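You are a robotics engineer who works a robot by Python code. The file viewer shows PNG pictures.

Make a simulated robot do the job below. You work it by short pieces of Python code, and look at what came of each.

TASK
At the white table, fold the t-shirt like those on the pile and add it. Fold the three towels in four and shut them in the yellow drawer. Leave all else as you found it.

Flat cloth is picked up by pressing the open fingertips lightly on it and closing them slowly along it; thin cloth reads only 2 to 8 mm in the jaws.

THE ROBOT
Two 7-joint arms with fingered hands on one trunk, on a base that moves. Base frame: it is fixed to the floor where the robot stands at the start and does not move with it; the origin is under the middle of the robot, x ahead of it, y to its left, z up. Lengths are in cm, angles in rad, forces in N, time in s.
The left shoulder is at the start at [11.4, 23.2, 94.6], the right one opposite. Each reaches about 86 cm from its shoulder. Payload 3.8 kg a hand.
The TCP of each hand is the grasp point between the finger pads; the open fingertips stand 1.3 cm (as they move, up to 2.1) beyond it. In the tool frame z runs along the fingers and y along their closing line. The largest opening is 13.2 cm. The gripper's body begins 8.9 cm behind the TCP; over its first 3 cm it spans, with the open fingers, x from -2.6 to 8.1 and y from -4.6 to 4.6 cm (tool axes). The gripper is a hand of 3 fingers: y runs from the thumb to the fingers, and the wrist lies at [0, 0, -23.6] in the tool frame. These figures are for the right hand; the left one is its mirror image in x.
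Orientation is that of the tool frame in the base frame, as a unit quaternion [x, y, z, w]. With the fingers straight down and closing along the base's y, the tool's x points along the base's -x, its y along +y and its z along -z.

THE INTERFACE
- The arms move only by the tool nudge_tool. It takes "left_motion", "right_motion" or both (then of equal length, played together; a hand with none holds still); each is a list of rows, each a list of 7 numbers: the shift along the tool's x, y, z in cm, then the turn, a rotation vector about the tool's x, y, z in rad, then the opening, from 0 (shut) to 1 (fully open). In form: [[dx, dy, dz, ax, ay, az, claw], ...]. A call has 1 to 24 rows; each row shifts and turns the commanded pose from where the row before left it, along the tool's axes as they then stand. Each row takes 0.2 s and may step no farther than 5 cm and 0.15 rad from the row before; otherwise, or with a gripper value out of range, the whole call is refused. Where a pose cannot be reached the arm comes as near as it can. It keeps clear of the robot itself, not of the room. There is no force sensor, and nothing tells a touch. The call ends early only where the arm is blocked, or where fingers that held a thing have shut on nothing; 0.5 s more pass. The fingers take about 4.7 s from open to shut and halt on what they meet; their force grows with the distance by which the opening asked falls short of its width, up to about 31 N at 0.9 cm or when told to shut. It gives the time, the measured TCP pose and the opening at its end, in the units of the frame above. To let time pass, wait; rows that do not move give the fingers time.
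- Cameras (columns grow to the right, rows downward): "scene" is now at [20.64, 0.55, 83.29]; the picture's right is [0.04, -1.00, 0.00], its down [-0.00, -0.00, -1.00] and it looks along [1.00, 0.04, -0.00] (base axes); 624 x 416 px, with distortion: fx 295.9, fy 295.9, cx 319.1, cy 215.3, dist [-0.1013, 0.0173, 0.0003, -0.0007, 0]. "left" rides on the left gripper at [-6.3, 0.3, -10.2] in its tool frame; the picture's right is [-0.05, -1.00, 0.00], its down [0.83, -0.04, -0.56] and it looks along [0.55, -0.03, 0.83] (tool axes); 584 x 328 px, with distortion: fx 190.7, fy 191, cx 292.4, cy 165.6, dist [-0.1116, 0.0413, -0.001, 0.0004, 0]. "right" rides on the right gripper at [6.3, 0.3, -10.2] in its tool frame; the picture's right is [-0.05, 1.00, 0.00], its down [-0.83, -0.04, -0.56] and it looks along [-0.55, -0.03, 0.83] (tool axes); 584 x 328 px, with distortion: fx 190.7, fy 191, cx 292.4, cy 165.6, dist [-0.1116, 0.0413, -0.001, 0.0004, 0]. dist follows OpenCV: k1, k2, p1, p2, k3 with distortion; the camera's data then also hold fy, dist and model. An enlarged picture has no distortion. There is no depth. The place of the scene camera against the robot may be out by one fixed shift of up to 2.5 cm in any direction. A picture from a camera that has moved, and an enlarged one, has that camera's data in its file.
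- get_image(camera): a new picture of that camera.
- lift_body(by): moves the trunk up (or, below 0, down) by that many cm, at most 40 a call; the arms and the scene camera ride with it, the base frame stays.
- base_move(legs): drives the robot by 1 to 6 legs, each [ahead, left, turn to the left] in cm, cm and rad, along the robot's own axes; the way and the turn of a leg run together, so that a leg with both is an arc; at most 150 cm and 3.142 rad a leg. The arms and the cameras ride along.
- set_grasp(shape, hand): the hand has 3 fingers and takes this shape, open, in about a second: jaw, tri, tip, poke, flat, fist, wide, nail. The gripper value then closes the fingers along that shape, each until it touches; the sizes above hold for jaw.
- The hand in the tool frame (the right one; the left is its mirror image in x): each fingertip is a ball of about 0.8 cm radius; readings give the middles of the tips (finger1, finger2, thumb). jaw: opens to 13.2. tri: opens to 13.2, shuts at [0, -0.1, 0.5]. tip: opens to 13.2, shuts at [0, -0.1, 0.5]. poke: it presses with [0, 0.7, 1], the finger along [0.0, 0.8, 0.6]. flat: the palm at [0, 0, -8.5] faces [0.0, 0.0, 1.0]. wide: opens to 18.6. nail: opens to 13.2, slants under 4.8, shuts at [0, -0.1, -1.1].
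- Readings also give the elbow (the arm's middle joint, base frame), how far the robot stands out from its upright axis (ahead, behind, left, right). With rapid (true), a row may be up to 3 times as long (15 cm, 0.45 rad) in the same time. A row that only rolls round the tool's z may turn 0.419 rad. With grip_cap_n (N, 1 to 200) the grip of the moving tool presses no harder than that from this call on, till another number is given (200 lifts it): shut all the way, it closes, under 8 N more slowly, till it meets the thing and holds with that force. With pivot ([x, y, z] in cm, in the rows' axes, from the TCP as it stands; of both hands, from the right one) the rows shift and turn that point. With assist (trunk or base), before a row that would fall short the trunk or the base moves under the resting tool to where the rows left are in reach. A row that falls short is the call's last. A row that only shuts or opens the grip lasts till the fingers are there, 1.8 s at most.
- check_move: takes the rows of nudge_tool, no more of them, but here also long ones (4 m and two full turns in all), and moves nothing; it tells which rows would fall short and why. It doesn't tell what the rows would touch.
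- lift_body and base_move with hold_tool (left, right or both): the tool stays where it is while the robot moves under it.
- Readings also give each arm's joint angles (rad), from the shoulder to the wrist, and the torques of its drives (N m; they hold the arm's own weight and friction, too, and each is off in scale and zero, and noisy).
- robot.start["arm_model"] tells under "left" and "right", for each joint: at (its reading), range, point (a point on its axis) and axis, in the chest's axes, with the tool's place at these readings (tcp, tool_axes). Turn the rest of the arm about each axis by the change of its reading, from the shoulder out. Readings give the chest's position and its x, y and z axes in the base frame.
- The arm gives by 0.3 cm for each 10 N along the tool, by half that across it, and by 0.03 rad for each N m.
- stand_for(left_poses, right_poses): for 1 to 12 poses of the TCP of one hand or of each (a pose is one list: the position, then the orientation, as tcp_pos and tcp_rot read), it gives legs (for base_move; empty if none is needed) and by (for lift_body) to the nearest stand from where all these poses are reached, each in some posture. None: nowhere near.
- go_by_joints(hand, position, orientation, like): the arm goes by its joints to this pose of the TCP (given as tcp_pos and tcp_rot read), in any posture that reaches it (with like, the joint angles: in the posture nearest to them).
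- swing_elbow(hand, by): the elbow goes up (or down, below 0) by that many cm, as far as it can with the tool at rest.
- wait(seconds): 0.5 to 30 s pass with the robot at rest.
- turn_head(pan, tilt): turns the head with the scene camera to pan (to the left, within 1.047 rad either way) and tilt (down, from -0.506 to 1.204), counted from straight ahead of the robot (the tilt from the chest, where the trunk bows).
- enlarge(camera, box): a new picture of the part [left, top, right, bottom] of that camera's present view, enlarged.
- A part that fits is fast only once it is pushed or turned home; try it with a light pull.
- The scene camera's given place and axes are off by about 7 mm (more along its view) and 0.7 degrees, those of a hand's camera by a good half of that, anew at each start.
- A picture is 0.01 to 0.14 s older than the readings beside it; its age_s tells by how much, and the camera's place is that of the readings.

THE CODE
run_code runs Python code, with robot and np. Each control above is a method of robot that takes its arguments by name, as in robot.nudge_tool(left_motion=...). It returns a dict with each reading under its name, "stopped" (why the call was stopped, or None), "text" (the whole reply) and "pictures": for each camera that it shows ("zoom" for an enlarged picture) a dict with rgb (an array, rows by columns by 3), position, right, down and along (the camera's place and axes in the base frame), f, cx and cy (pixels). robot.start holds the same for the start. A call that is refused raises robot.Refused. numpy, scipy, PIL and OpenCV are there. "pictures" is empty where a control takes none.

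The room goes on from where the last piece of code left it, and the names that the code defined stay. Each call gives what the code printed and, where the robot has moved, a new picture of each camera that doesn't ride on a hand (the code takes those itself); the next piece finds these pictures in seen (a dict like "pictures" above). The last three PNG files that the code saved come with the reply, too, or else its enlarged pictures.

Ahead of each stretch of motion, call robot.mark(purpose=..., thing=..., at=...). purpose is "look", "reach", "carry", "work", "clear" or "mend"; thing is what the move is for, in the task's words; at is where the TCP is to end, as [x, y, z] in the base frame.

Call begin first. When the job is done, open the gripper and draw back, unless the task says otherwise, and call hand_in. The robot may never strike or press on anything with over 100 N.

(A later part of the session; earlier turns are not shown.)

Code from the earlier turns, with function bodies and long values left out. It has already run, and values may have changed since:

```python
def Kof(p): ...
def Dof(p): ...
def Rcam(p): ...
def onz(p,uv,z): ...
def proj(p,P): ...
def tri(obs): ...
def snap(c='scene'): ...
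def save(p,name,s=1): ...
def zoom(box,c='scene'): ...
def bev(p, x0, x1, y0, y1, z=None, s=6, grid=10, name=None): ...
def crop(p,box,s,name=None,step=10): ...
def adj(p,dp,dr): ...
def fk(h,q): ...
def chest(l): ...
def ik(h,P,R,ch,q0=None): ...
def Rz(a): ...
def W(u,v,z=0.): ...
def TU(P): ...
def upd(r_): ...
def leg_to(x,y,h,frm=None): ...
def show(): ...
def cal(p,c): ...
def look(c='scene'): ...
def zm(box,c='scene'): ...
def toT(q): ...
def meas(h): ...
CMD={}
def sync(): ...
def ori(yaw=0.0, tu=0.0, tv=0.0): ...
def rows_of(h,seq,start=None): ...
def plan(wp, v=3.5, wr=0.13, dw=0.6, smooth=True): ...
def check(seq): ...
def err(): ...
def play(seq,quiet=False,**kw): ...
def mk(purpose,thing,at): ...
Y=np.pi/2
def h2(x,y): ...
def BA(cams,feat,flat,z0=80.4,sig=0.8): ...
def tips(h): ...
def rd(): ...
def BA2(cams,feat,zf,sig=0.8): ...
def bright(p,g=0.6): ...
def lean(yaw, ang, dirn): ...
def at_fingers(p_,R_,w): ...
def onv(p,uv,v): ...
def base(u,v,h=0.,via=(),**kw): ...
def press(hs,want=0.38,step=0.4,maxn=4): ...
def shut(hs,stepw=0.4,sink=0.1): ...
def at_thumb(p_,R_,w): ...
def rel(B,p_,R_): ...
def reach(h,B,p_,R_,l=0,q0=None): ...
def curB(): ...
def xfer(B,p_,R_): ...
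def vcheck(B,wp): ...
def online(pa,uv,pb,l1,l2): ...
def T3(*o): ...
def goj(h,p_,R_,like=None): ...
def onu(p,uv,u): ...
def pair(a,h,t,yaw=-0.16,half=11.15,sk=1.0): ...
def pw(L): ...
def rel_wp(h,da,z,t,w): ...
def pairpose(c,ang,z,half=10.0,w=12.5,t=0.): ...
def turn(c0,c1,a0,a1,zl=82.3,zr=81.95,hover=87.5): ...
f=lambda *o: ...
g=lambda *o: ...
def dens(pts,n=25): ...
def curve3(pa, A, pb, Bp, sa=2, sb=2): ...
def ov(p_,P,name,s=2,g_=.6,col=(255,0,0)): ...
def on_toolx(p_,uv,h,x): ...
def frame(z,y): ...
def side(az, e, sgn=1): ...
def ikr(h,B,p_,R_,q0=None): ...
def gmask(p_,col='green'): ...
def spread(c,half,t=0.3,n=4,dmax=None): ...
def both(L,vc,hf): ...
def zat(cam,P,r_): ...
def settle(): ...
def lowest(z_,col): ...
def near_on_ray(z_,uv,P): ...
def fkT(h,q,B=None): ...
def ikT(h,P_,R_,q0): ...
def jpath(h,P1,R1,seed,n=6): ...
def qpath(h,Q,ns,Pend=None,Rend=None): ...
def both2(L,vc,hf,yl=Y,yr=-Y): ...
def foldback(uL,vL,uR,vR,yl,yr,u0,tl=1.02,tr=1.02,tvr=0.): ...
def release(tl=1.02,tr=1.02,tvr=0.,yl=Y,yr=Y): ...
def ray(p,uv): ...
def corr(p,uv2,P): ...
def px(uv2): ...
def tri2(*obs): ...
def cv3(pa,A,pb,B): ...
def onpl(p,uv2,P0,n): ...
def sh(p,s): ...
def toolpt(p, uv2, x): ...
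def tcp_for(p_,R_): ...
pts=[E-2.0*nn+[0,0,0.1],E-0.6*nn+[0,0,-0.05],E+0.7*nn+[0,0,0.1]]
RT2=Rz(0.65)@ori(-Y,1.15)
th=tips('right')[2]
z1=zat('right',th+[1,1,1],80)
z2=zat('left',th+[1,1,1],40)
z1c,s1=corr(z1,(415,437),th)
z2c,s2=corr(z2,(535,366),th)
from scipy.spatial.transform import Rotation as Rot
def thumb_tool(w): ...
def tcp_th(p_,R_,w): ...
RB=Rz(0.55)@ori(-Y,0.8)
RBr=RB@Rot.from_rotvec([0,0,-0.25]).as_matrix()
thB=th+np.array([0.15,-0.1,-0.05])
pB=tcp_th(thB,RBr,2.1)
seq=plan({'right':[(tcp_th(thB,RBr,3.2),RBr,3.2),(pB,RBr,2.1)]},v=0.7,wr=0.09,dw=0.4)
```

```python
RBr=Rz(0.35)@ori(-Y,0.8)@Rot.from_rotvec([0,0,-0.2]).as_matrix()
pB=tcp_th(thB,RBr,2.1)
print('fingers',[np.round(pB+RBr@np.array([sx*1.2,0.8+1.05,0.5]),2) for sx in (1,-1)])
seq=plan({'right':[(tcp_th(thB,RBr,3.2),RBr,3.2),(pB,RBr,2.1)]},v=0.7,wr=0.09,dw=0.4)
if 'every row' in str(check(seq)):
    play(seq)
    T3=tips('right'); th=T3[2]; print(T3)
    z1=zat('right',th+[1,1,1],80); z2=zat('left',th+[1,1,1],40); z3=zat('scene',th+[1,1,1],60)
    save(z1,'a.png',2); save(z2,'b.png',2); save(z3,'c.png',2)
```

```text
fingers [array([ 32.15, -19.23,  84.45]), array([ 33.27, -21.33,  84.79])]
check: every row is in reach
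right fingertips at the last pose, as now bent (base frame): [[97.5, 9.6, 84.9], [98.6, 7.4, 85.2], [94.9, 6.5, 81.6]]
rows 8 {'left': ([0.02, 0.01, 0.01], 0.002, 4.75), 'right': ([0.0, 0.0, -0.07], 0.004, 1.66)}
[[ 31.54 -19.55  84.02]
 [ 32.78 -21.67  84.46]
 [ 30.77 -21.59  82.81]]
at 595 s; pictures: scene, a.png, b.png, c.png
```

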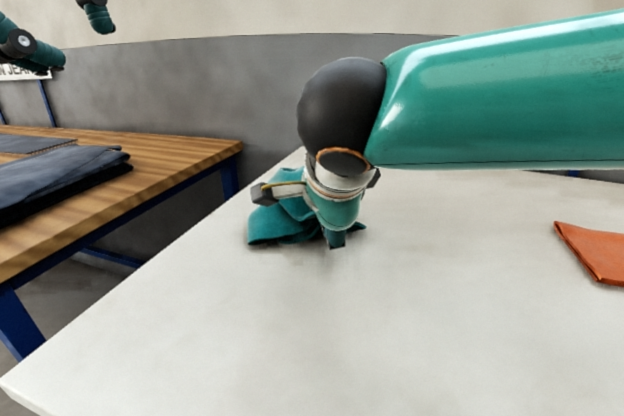

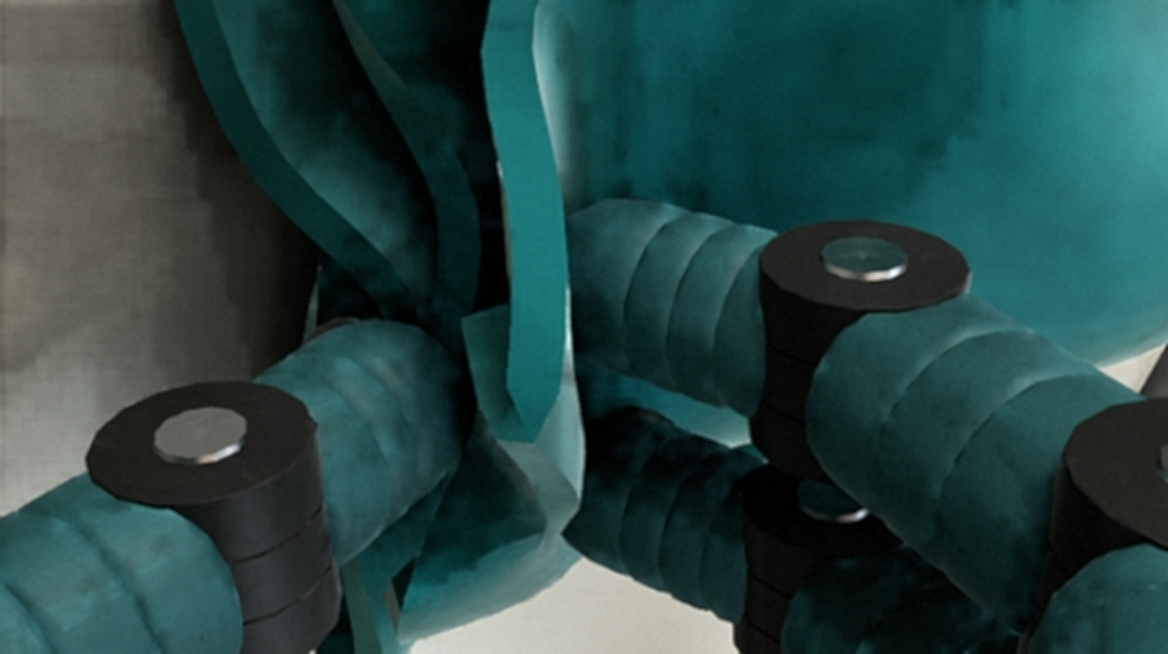

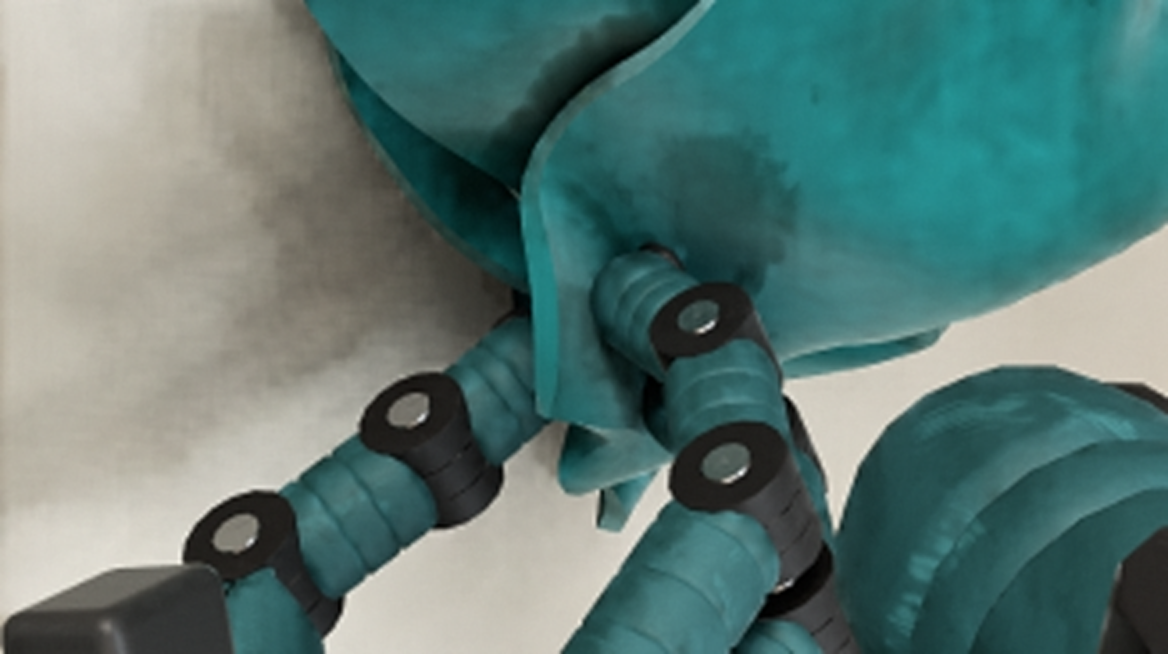

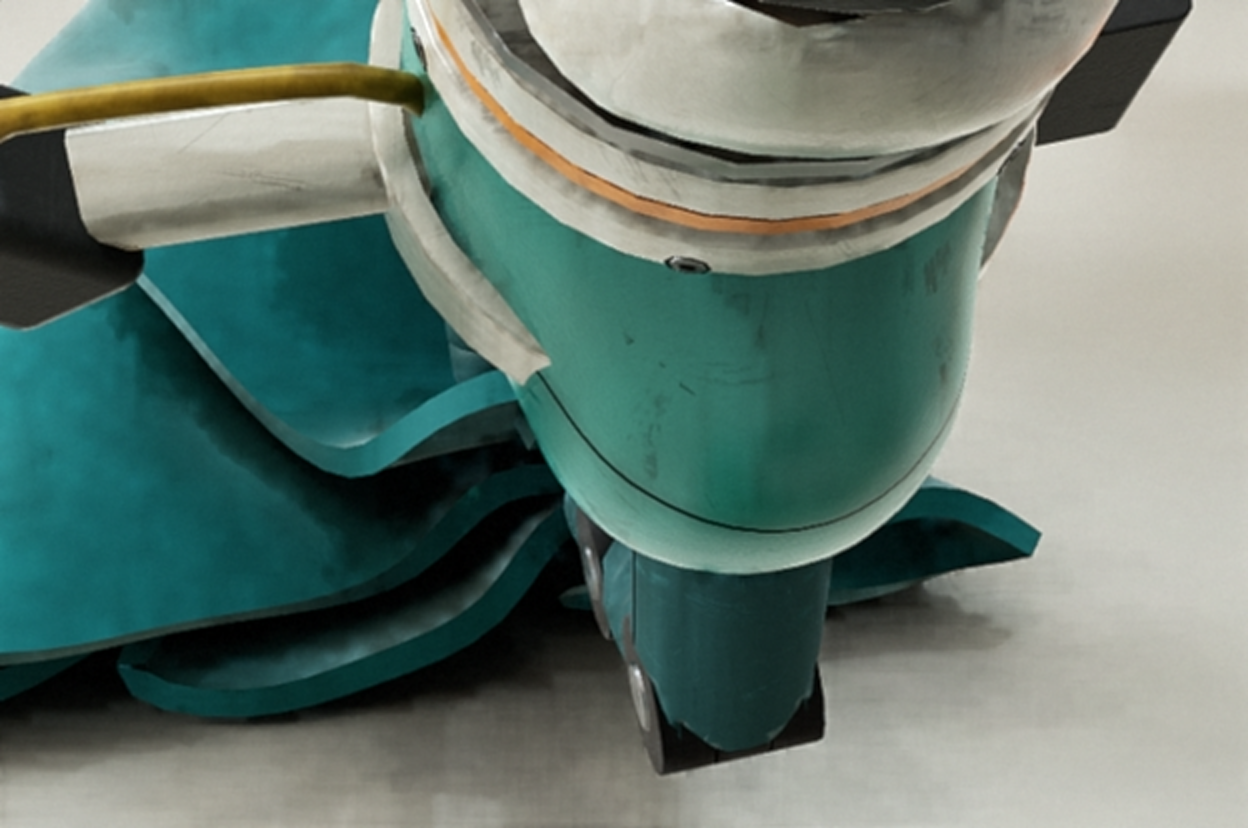

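```python
print(tips('right'), meas('right'))
p0=CMD['right'][0].copy()
mk('work','teal towel',tuple(p0+[-1.5,0,7]))
play(plan({'right':[(p0+[-0.15,0,0.15],RBr,0.8),(p0+[-0.2,0,0.25],RBr,0.0),(p0+[-0.2,0,0.3],RBr,0.0)]},v=0.1,dw=0.5))
print(tips('right'))
play(plan({'right':[(p0+[-1.5,0,7],RBr,0.0)]},v=1.5))
T3=tips('right'); th=T3[2]; print(T3)
z1=zat('right',th+[1,1,-1],120); z2=zat('left',th+[1,1,-2],60); z3=zat('scene',th+[1,1,-2],90)
save(z1,'a.png',2); save(z2,'b.png',2); save(z3,'c.png',2)
```

```text
[[ 31.54 -19.55  84.02]
 [ 32.78 -21.67  84.46]
 [ 30.77 -21.59  82.81]] (array([ 31.32, -21.18,  83.59]), array([[-0.46,  0.58,  0.67],
       [ 0.87,  0.42,  0.24],
       [-0.14,  0.7 , -0.7 ]]))
rows 5 {'left': ([0.02, 0.01, 0.01], 0.002, 4.75), 'right': ([0.06, -0.02, -0.01], 0.003, 0.79)}
[[ 31.39 -19.64  84.13]
 [ 32.52 -21.68  84.54]
 [ 30.72 -21.53  83.06]]
rows 5 {'left': ([0.01, 0.03, -0.01], 0.0, 4.75), 'right': ([0.02, 0.04, -0.05], 0.004, 0.79)}
[[ 30.04 -19.58  90.79]
 [ 31.17 -21.62  91.2 ]
 [ 29.37 -21.47  89.72]]
at 598 s; pictures: scene, a.png, b.png, c.png
```

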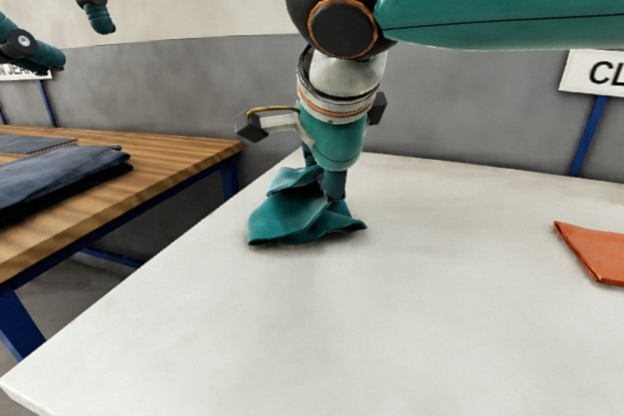

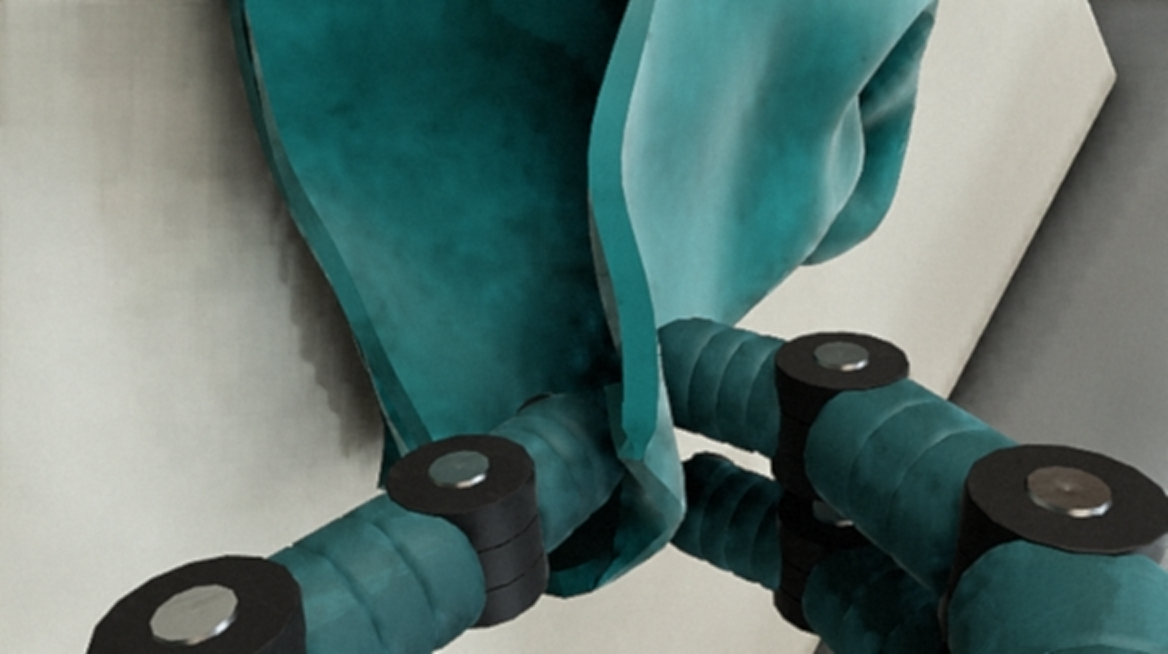

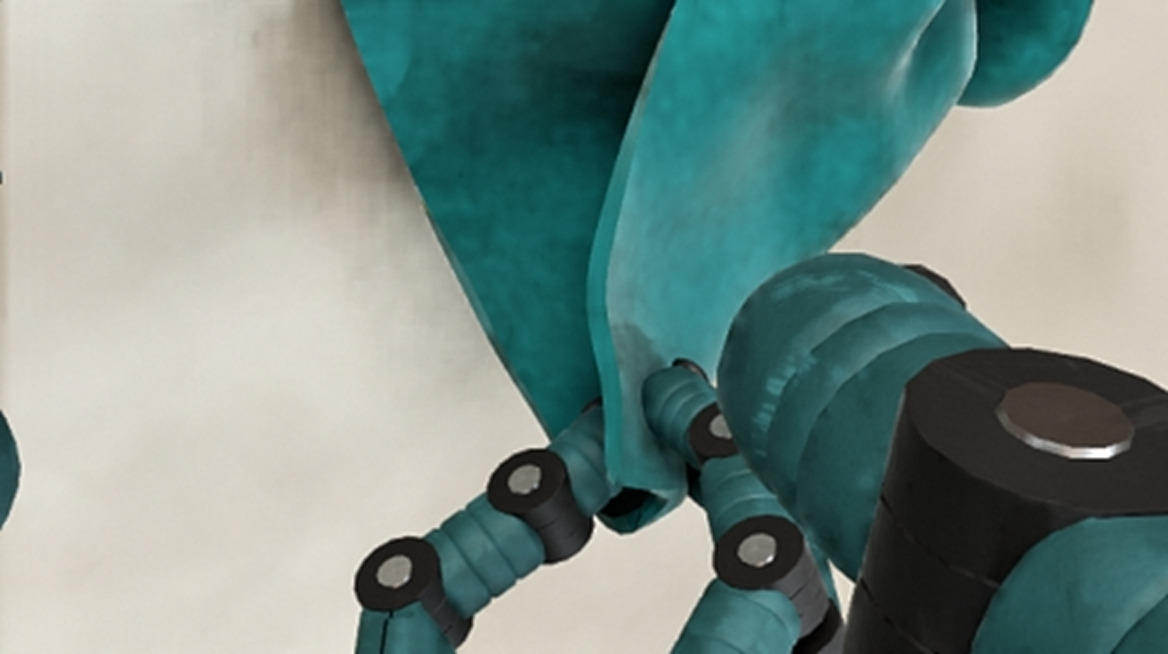

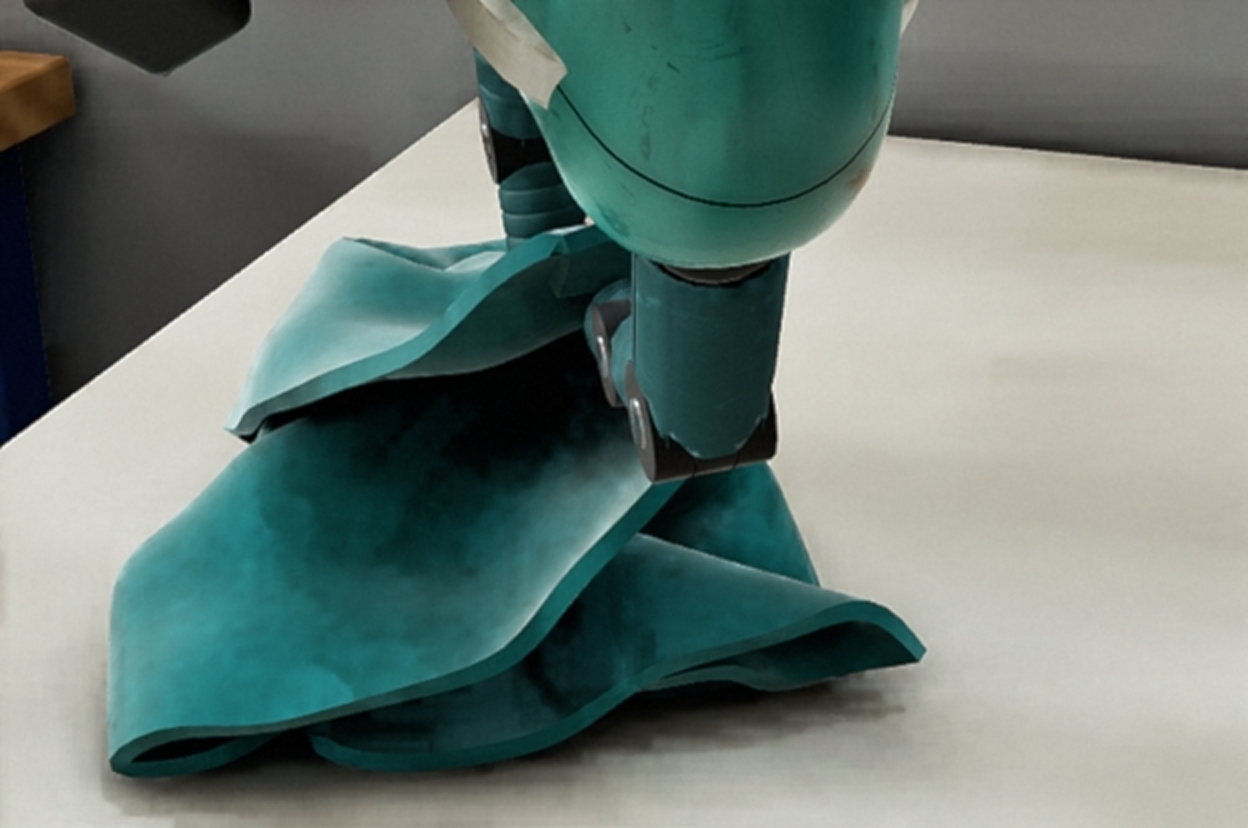

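```python
B=curB(); print(B)
p0=CMD['right'][0].copy()
Pn=np.array([B[0]+50,B[1]-8,137.])
wp={'right':[(np.array([29,-24,102.]),Rz(0.5)@ori(-Y,0.65),0.0),
 (np.array([28,-30,116.]),ori(-0.4,0.55),0.0),
 (np.array([26.5,-37,128.]),ori(0.5,0.55),0.0),
 (Pn,ori(Y,0.6),0.0)]}
seq=plan(wp,v=3.0,wr=0.14); print(len(seq['right'])); c=check(seq)
```

```text
(np.float64(-25.181025197685646), np.float64(-34.592202444966134), 0.006999999999999999)
24
check: every row is in reach
right fingertips at the last pose, as now bent (base frame): [[87.8, -14.7, 136.2], [87.9, -12.3, 136.1], [89.4, -13.6, 137.3]]
at 598 s; pictures: scene
```

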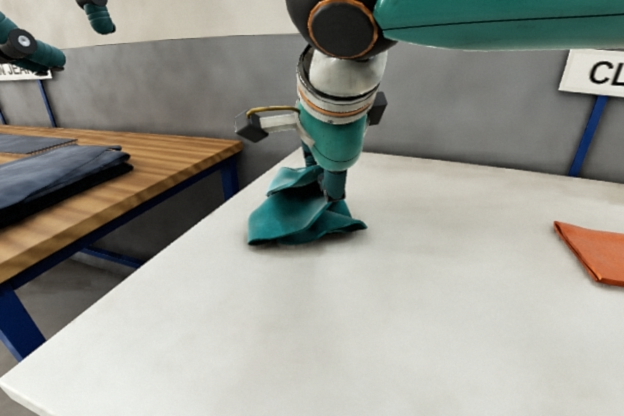

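```python
mk('work','teal towel',tuple(Pn))
play(seq)
upd(robot.turn_head(pan=-0.2,tilt=0.05))
show()
ps=look('scene'); pl=look('left'); pr=look('right')
save(ps,'a.png',2); save(pl,'b.png',2); save(pr,'c.png',2)
```

```text
rows 24 {'left': ([0.02, 0.0, 0.01], 0.002, 4.75), 'right': ([-0.01, -0.03, 0.0], 0.002, 0.76)}
left T [ 15.03  -3.49 106.51] rot [-0.666, 0.708, -0.212, 0.099] w 4.75 q [1.307, 1.819, -0.995, 2.311, 1.634, -1.101, -2.236]
right T [ 24.83 -42.56 136.96] rot [-0.655, 0.695, -0.217, 0.203] w 0.76 q [2.239, 0.853, -1.091, 1.388, 1.574, -1.826, -2.1]
base [38.99, -2.52, -0.053] [-25.18 -34.59   0.  ] trunk [-48.1, 0.1] clock 604.7
at 606 s; pictures: scene, a.png, b.png, c.png
```

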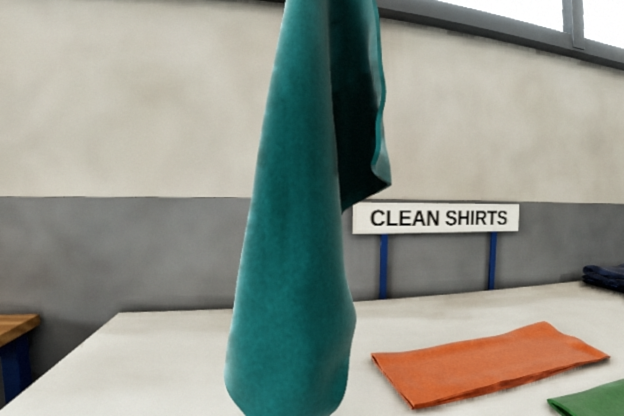

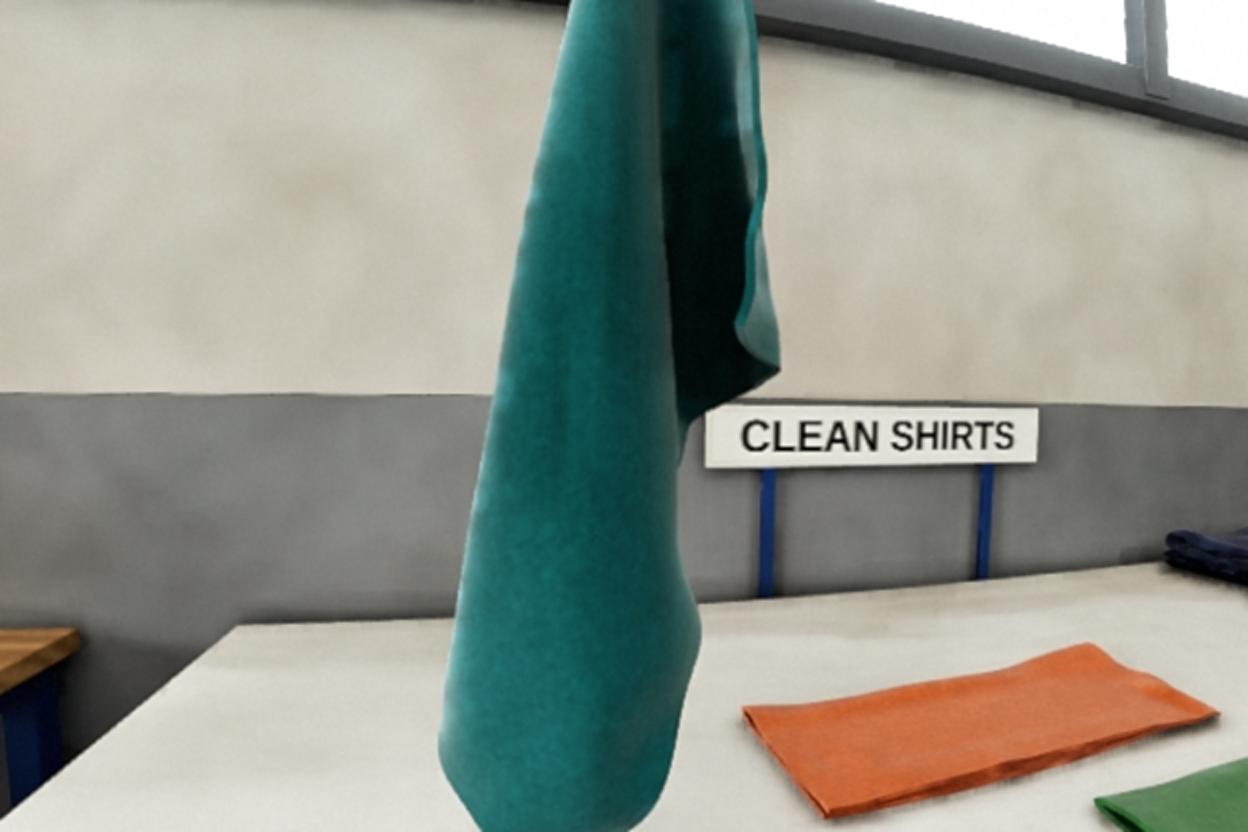

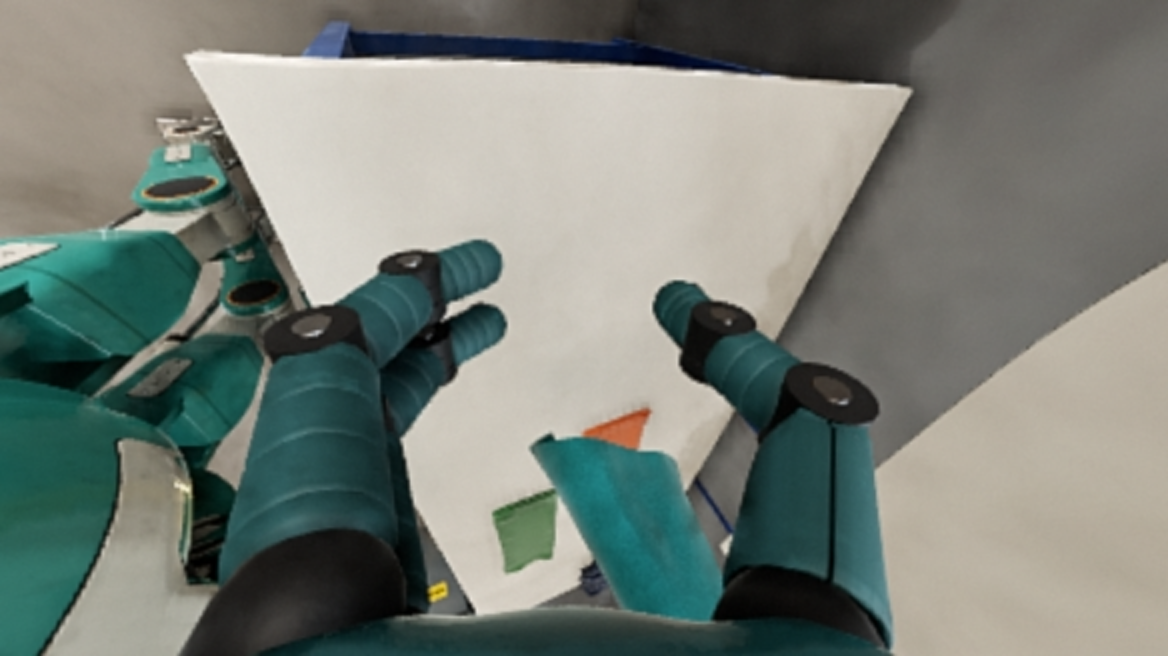

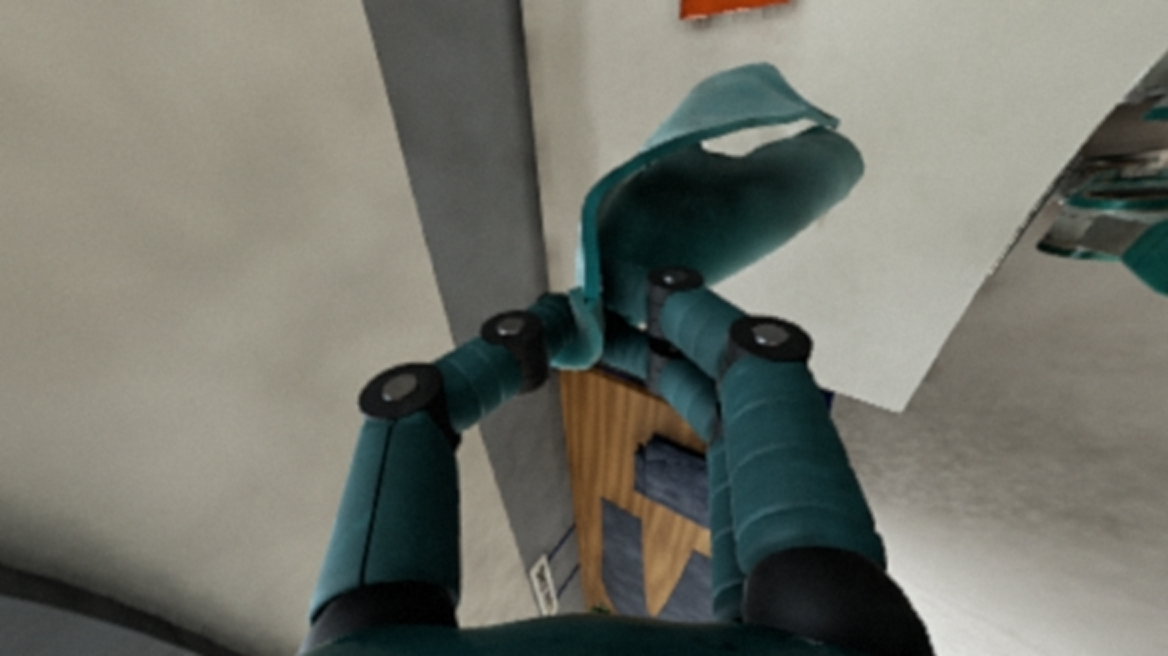

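```python
z2=zat('left',(24,-42,96),70); z1=zat('right',(26,-43,105),90); z3=zat('scene',(24,-42,95),110)
save(bright(z2) if False else z2,'a.png',2); save(z1,'b.png',2); save(z3,'c.png',2)
```

```text
at 611 s; pictures: a.png, b.png, c.png
```

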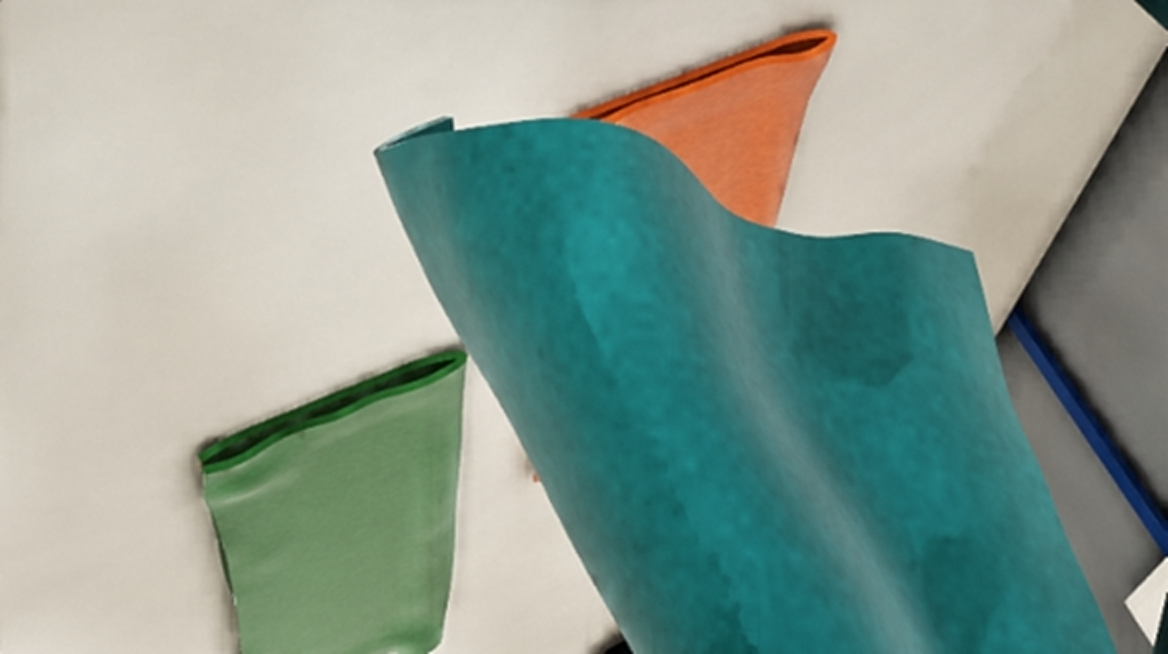

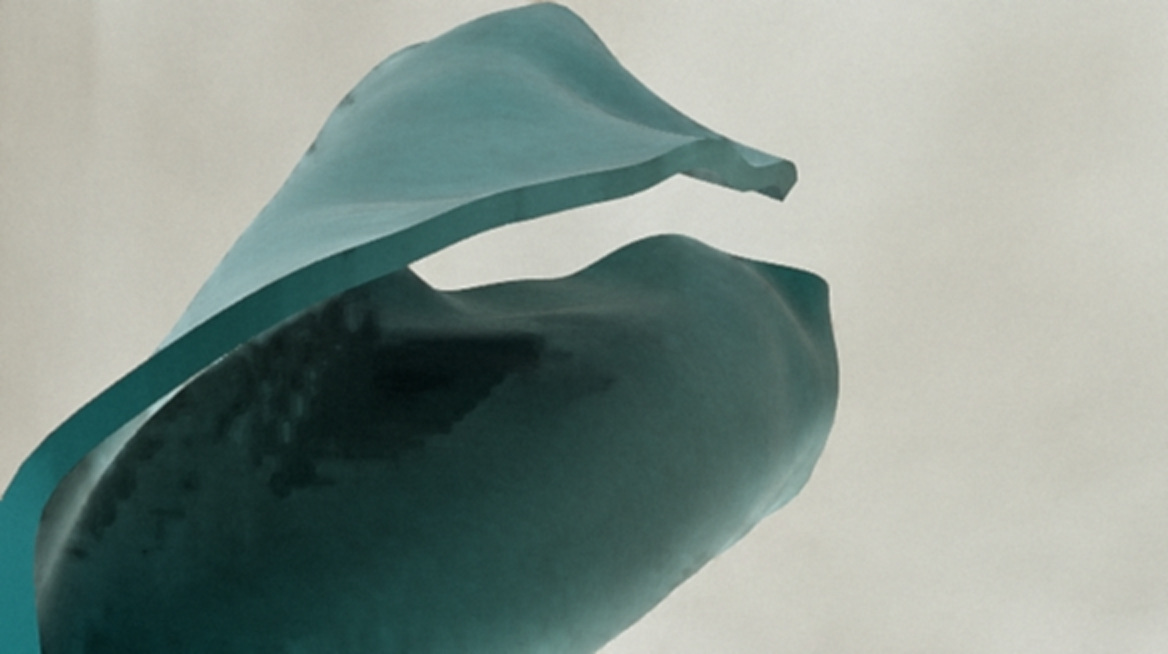

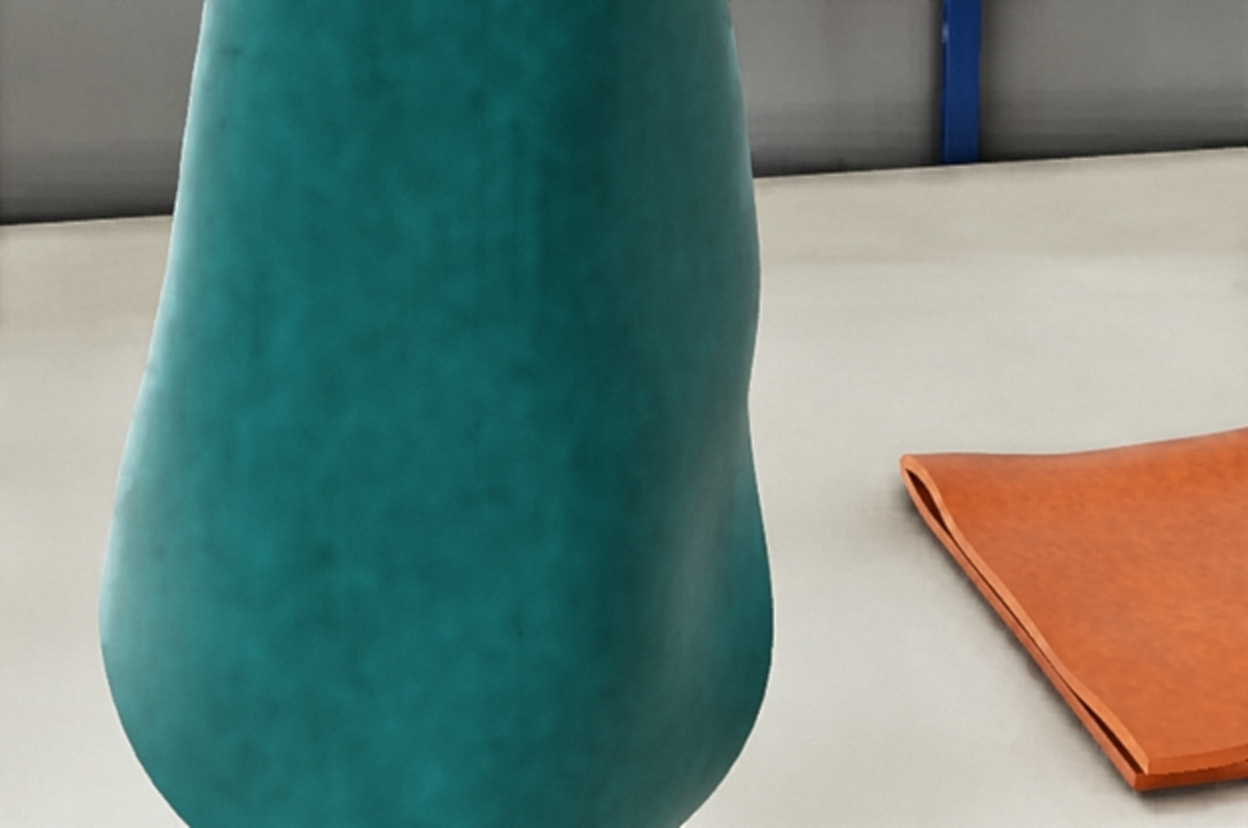

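```python
z1=zat('right',(31,-41,100),60); z2=zat('left',(30,-41,101),45)
P=np.array([onv(z2,(292,164),-41)])
save(z1,'a.png',2); save(z2,'b.png',2)
z2w=zat('left',(24,-42,96),70)
for uv in [(375,150),(450,120),(600,120),(740,215),(975,250),(1115,650)]:
    print(uv,[np.round(onv(z2w,px(uv),vv),1) for vv in (-38,-42,-46)])
save(z2w,'c.png',2)
```

```text
Traceback (most recent call last):
  File "code205", line 2, in <module>
    P=np.array([onv(z2,(292,164),-41)])
                ~~~^^^^^^^^^^^^^^^^^^
  File "code34", line 3, in onv
    d=ray(p,uv);o=np.array(p['position']);return o+d*((v-o[1])/d[:,1])[:,None]
                                                               ~^^^^^
IndexError: too many indices for array: array is 1-dimensional, but 2 were indexed
at 615 s; pictures: 849_zoom.png, 851_zoom.png
```

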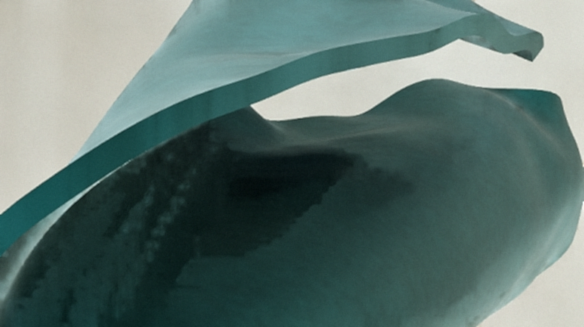

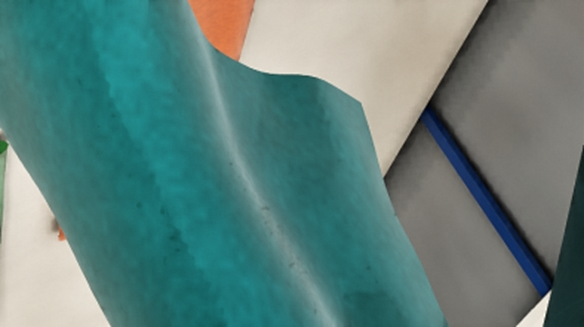

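```python
import cv2
def ray(p,uv):
    uv=np.atleast_2d(np.array(uv,float))
    fx=p['f']; fy=p.get('fy',fx)
    if p.get('dist') is not None and np.any(np.array(p['dist'])!=0):
        K_=np.array([[fx,0,p['cx']],[0,fy,p['cy']],[0,0,1]])
        xy=cv2.undistortPointsIter(uv.reshape(-1,1,2),K_,np.array(p['dist'],float),None,None,(cv2.TERM_CRITERIA_COUNT|cv2.TERM_CRITERIA_EPS,60,1e-7)).reshape(-1,2)
    else: xy=np.c_[(uv[:,0]-p['cx'])/fx,(uv[:,1]-p['cy'])/fy]
    d=np.array(p['along'])[None]+xy[:,:1]*np.array(p['right'])[None]+xy[:,1:]*np.array(p['down'])[None]
    return d/np.linalg.norm(d,axis=1)[:,None]
def ray1(p,uv): return ray(p,uv)[0]
def corr(p,uv2,P):
    d=ray1(p,px(uv2)); c=np.array(p['position']); foot=c+d*np.dot(P-c,d); s=P-foot
    q=dict(p); q['position']=c+s; return q,s
def tri2(*obs):
    A=np.zeros((3,3)); b=np.zeros(3); L=[]
    for p,uv2 in obs:
        d=ray1(p,px(uv2)); c=np.array(p['position']); M=np.eye(3)-np.outer(d,d); A+=M; b+=M@c; L.append((c,M))
    X=np.linalg.solve(A,b)
    return np.round(X,2),[round(float(np.linalg.norm(M@(X-c))),2) for c,M in L]
def onpl(p,uv2,P0,n):
    d=ray1(p,px(uv2)); c=np.array(p['position']); return c+d*np.dot(np.array(P0)-c,n)/np.dot(d,n)
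ps=look('scene'); print([k for k in ps], proj(ps,onz(ps,[(20,400)],80)))
z2w=zat('left',(24,-42,96),70)
for uv in [(375,150),(450,120),(600,120),(740,215),(975,250),(1115,650)]:
    print(uv,[np.round(onv(z2w,px(uv),vv)[0],1) for vv in (-38,-42,-46)])
save(z2w,'c.png',2); save(ps,'b.png',2)
```

```text
['position', 'right', 'down', 'along', 'f', 'cx', 'cy', 'fy', 'dist', 'model', 'age_s', 'rgb'] [[ 20.   399.99]]
(375, 150) [array([ 19.1, -38. ,  89.9]), array([ 19.9, -42. ,  87.6]), array([ 20.7, -46. ,  85.2])]
(450, 120) [array([ 21.7, -38. ,  89.8]), array([ 22.7, -42. ,  87.5]), array([ 23.8, -46. ,  85.1])]
(600, 120) [array([ 26.2, -38. ,  91.7]), array([ 27.7, -42. ,  89.5]), array([ 29.2, -46. ,  87.3])]
(740, 215) [array([ 28.8, -38. ,  96.4]), array([ 30.5, -42. ,  94.7]), array([ 32.2, -46. ,  92.9])]
(975, 250) [array([ 35. , -38. , 100.3]), array([ 37.3, -42. ,  98.9]), array([ 39.6, -46. ,  97.6])]
(1115, 650) [array([ 31.7, -38. , 110.8]), array([ 33.7, -42. , 110.5]), array([ 35.6, -46. , 110.1])]
at 615 s; pictures: c.png, b.png
```

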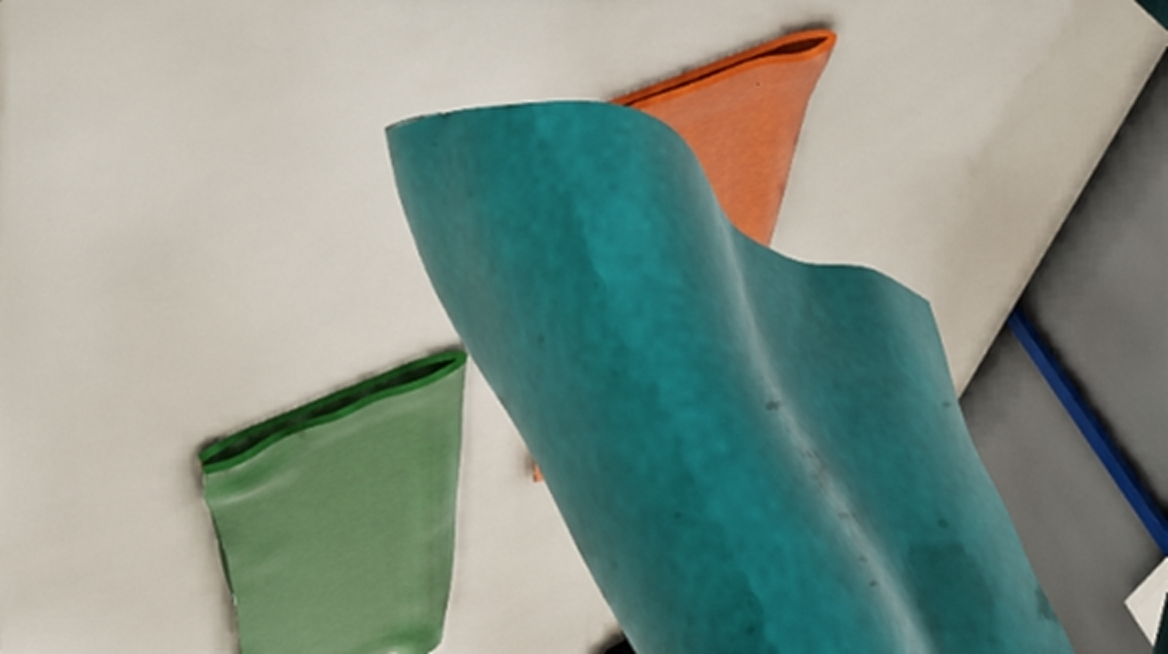

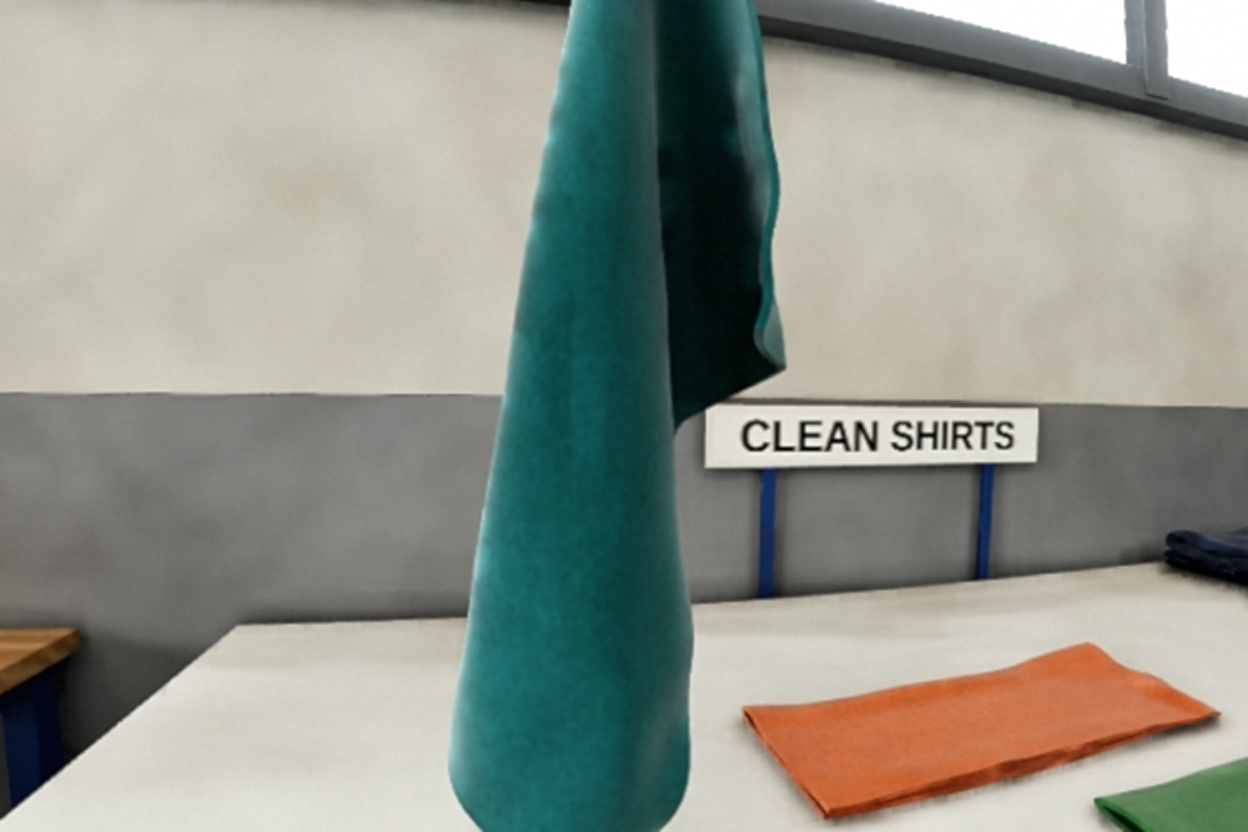

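```python
B=curB()
PR=np.array([B[0]+38.5,B[1]-6,135.]); RR=Rz(1.15)@ori(Y,0.85)
RL=side(1.05,0.55); print(RL)
Cest=PR+np.array([11*np.cos(1.15),11*np.sin(1.15),-35])
PL=Cest-11*RL[:,2]; print(PL)
wp={'right':[(PR,RR,0.0)],'left':[(PL,RL,5.0)]}
seq=plan(wp,v=2.5,wr=0.11); print(len(seq['right'])); c=check(seq)
```

```text
[[-0.26 -0.87 -0.42]
 [-0.45  0.5  -0.74]
 [ 0.85 -0.   -0.52]]
[ 22.48 -22.42 105.75]
11
check: every row is in reach
left fingertips at the last pose, as now bent (base frame): [[84.7, 8.6, 104.4], [84.0, 7.5, 106.5], [89.9, 4.5, 105.5]]
right fingertips at the last pose, as now bent (base frame): [[78.0, -11.6, 134.1], [75.8, -10.6, 134.0], [77.4, -10.2, 135.5]]
at 615 s; pictures: scene
```

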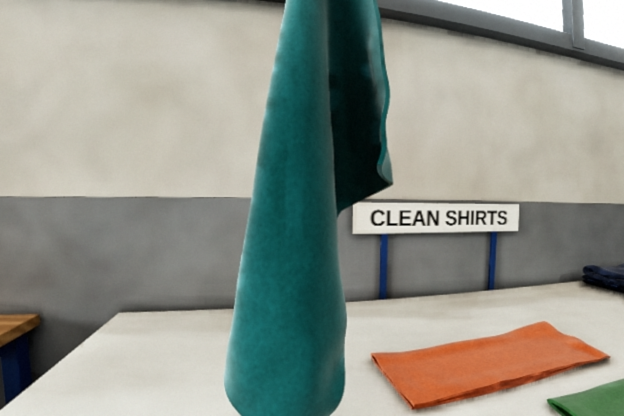

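```python
seq=plan(wp,v=1.8,wr=0.08)
mk('reach','teal towel',tuple(PL))
play(seq)
upd(robot.turn_head(pan=0.05,tilt=0.25))
ps=look('scene'); pl=look('left'); pr=look('right')
save(ps,'a.png',2); save(pl,'b.png',2); save(pr,'c.png',2)
```

```text
rows 15 {'left': ([0.02, -0.01, -0.05], 0.006, 4.75), 'right': ([-0.04, -0.07, -0.07], 0.003, 0.76)}
at 622 s; pictures: scene, a.png, b.png, c.png
```

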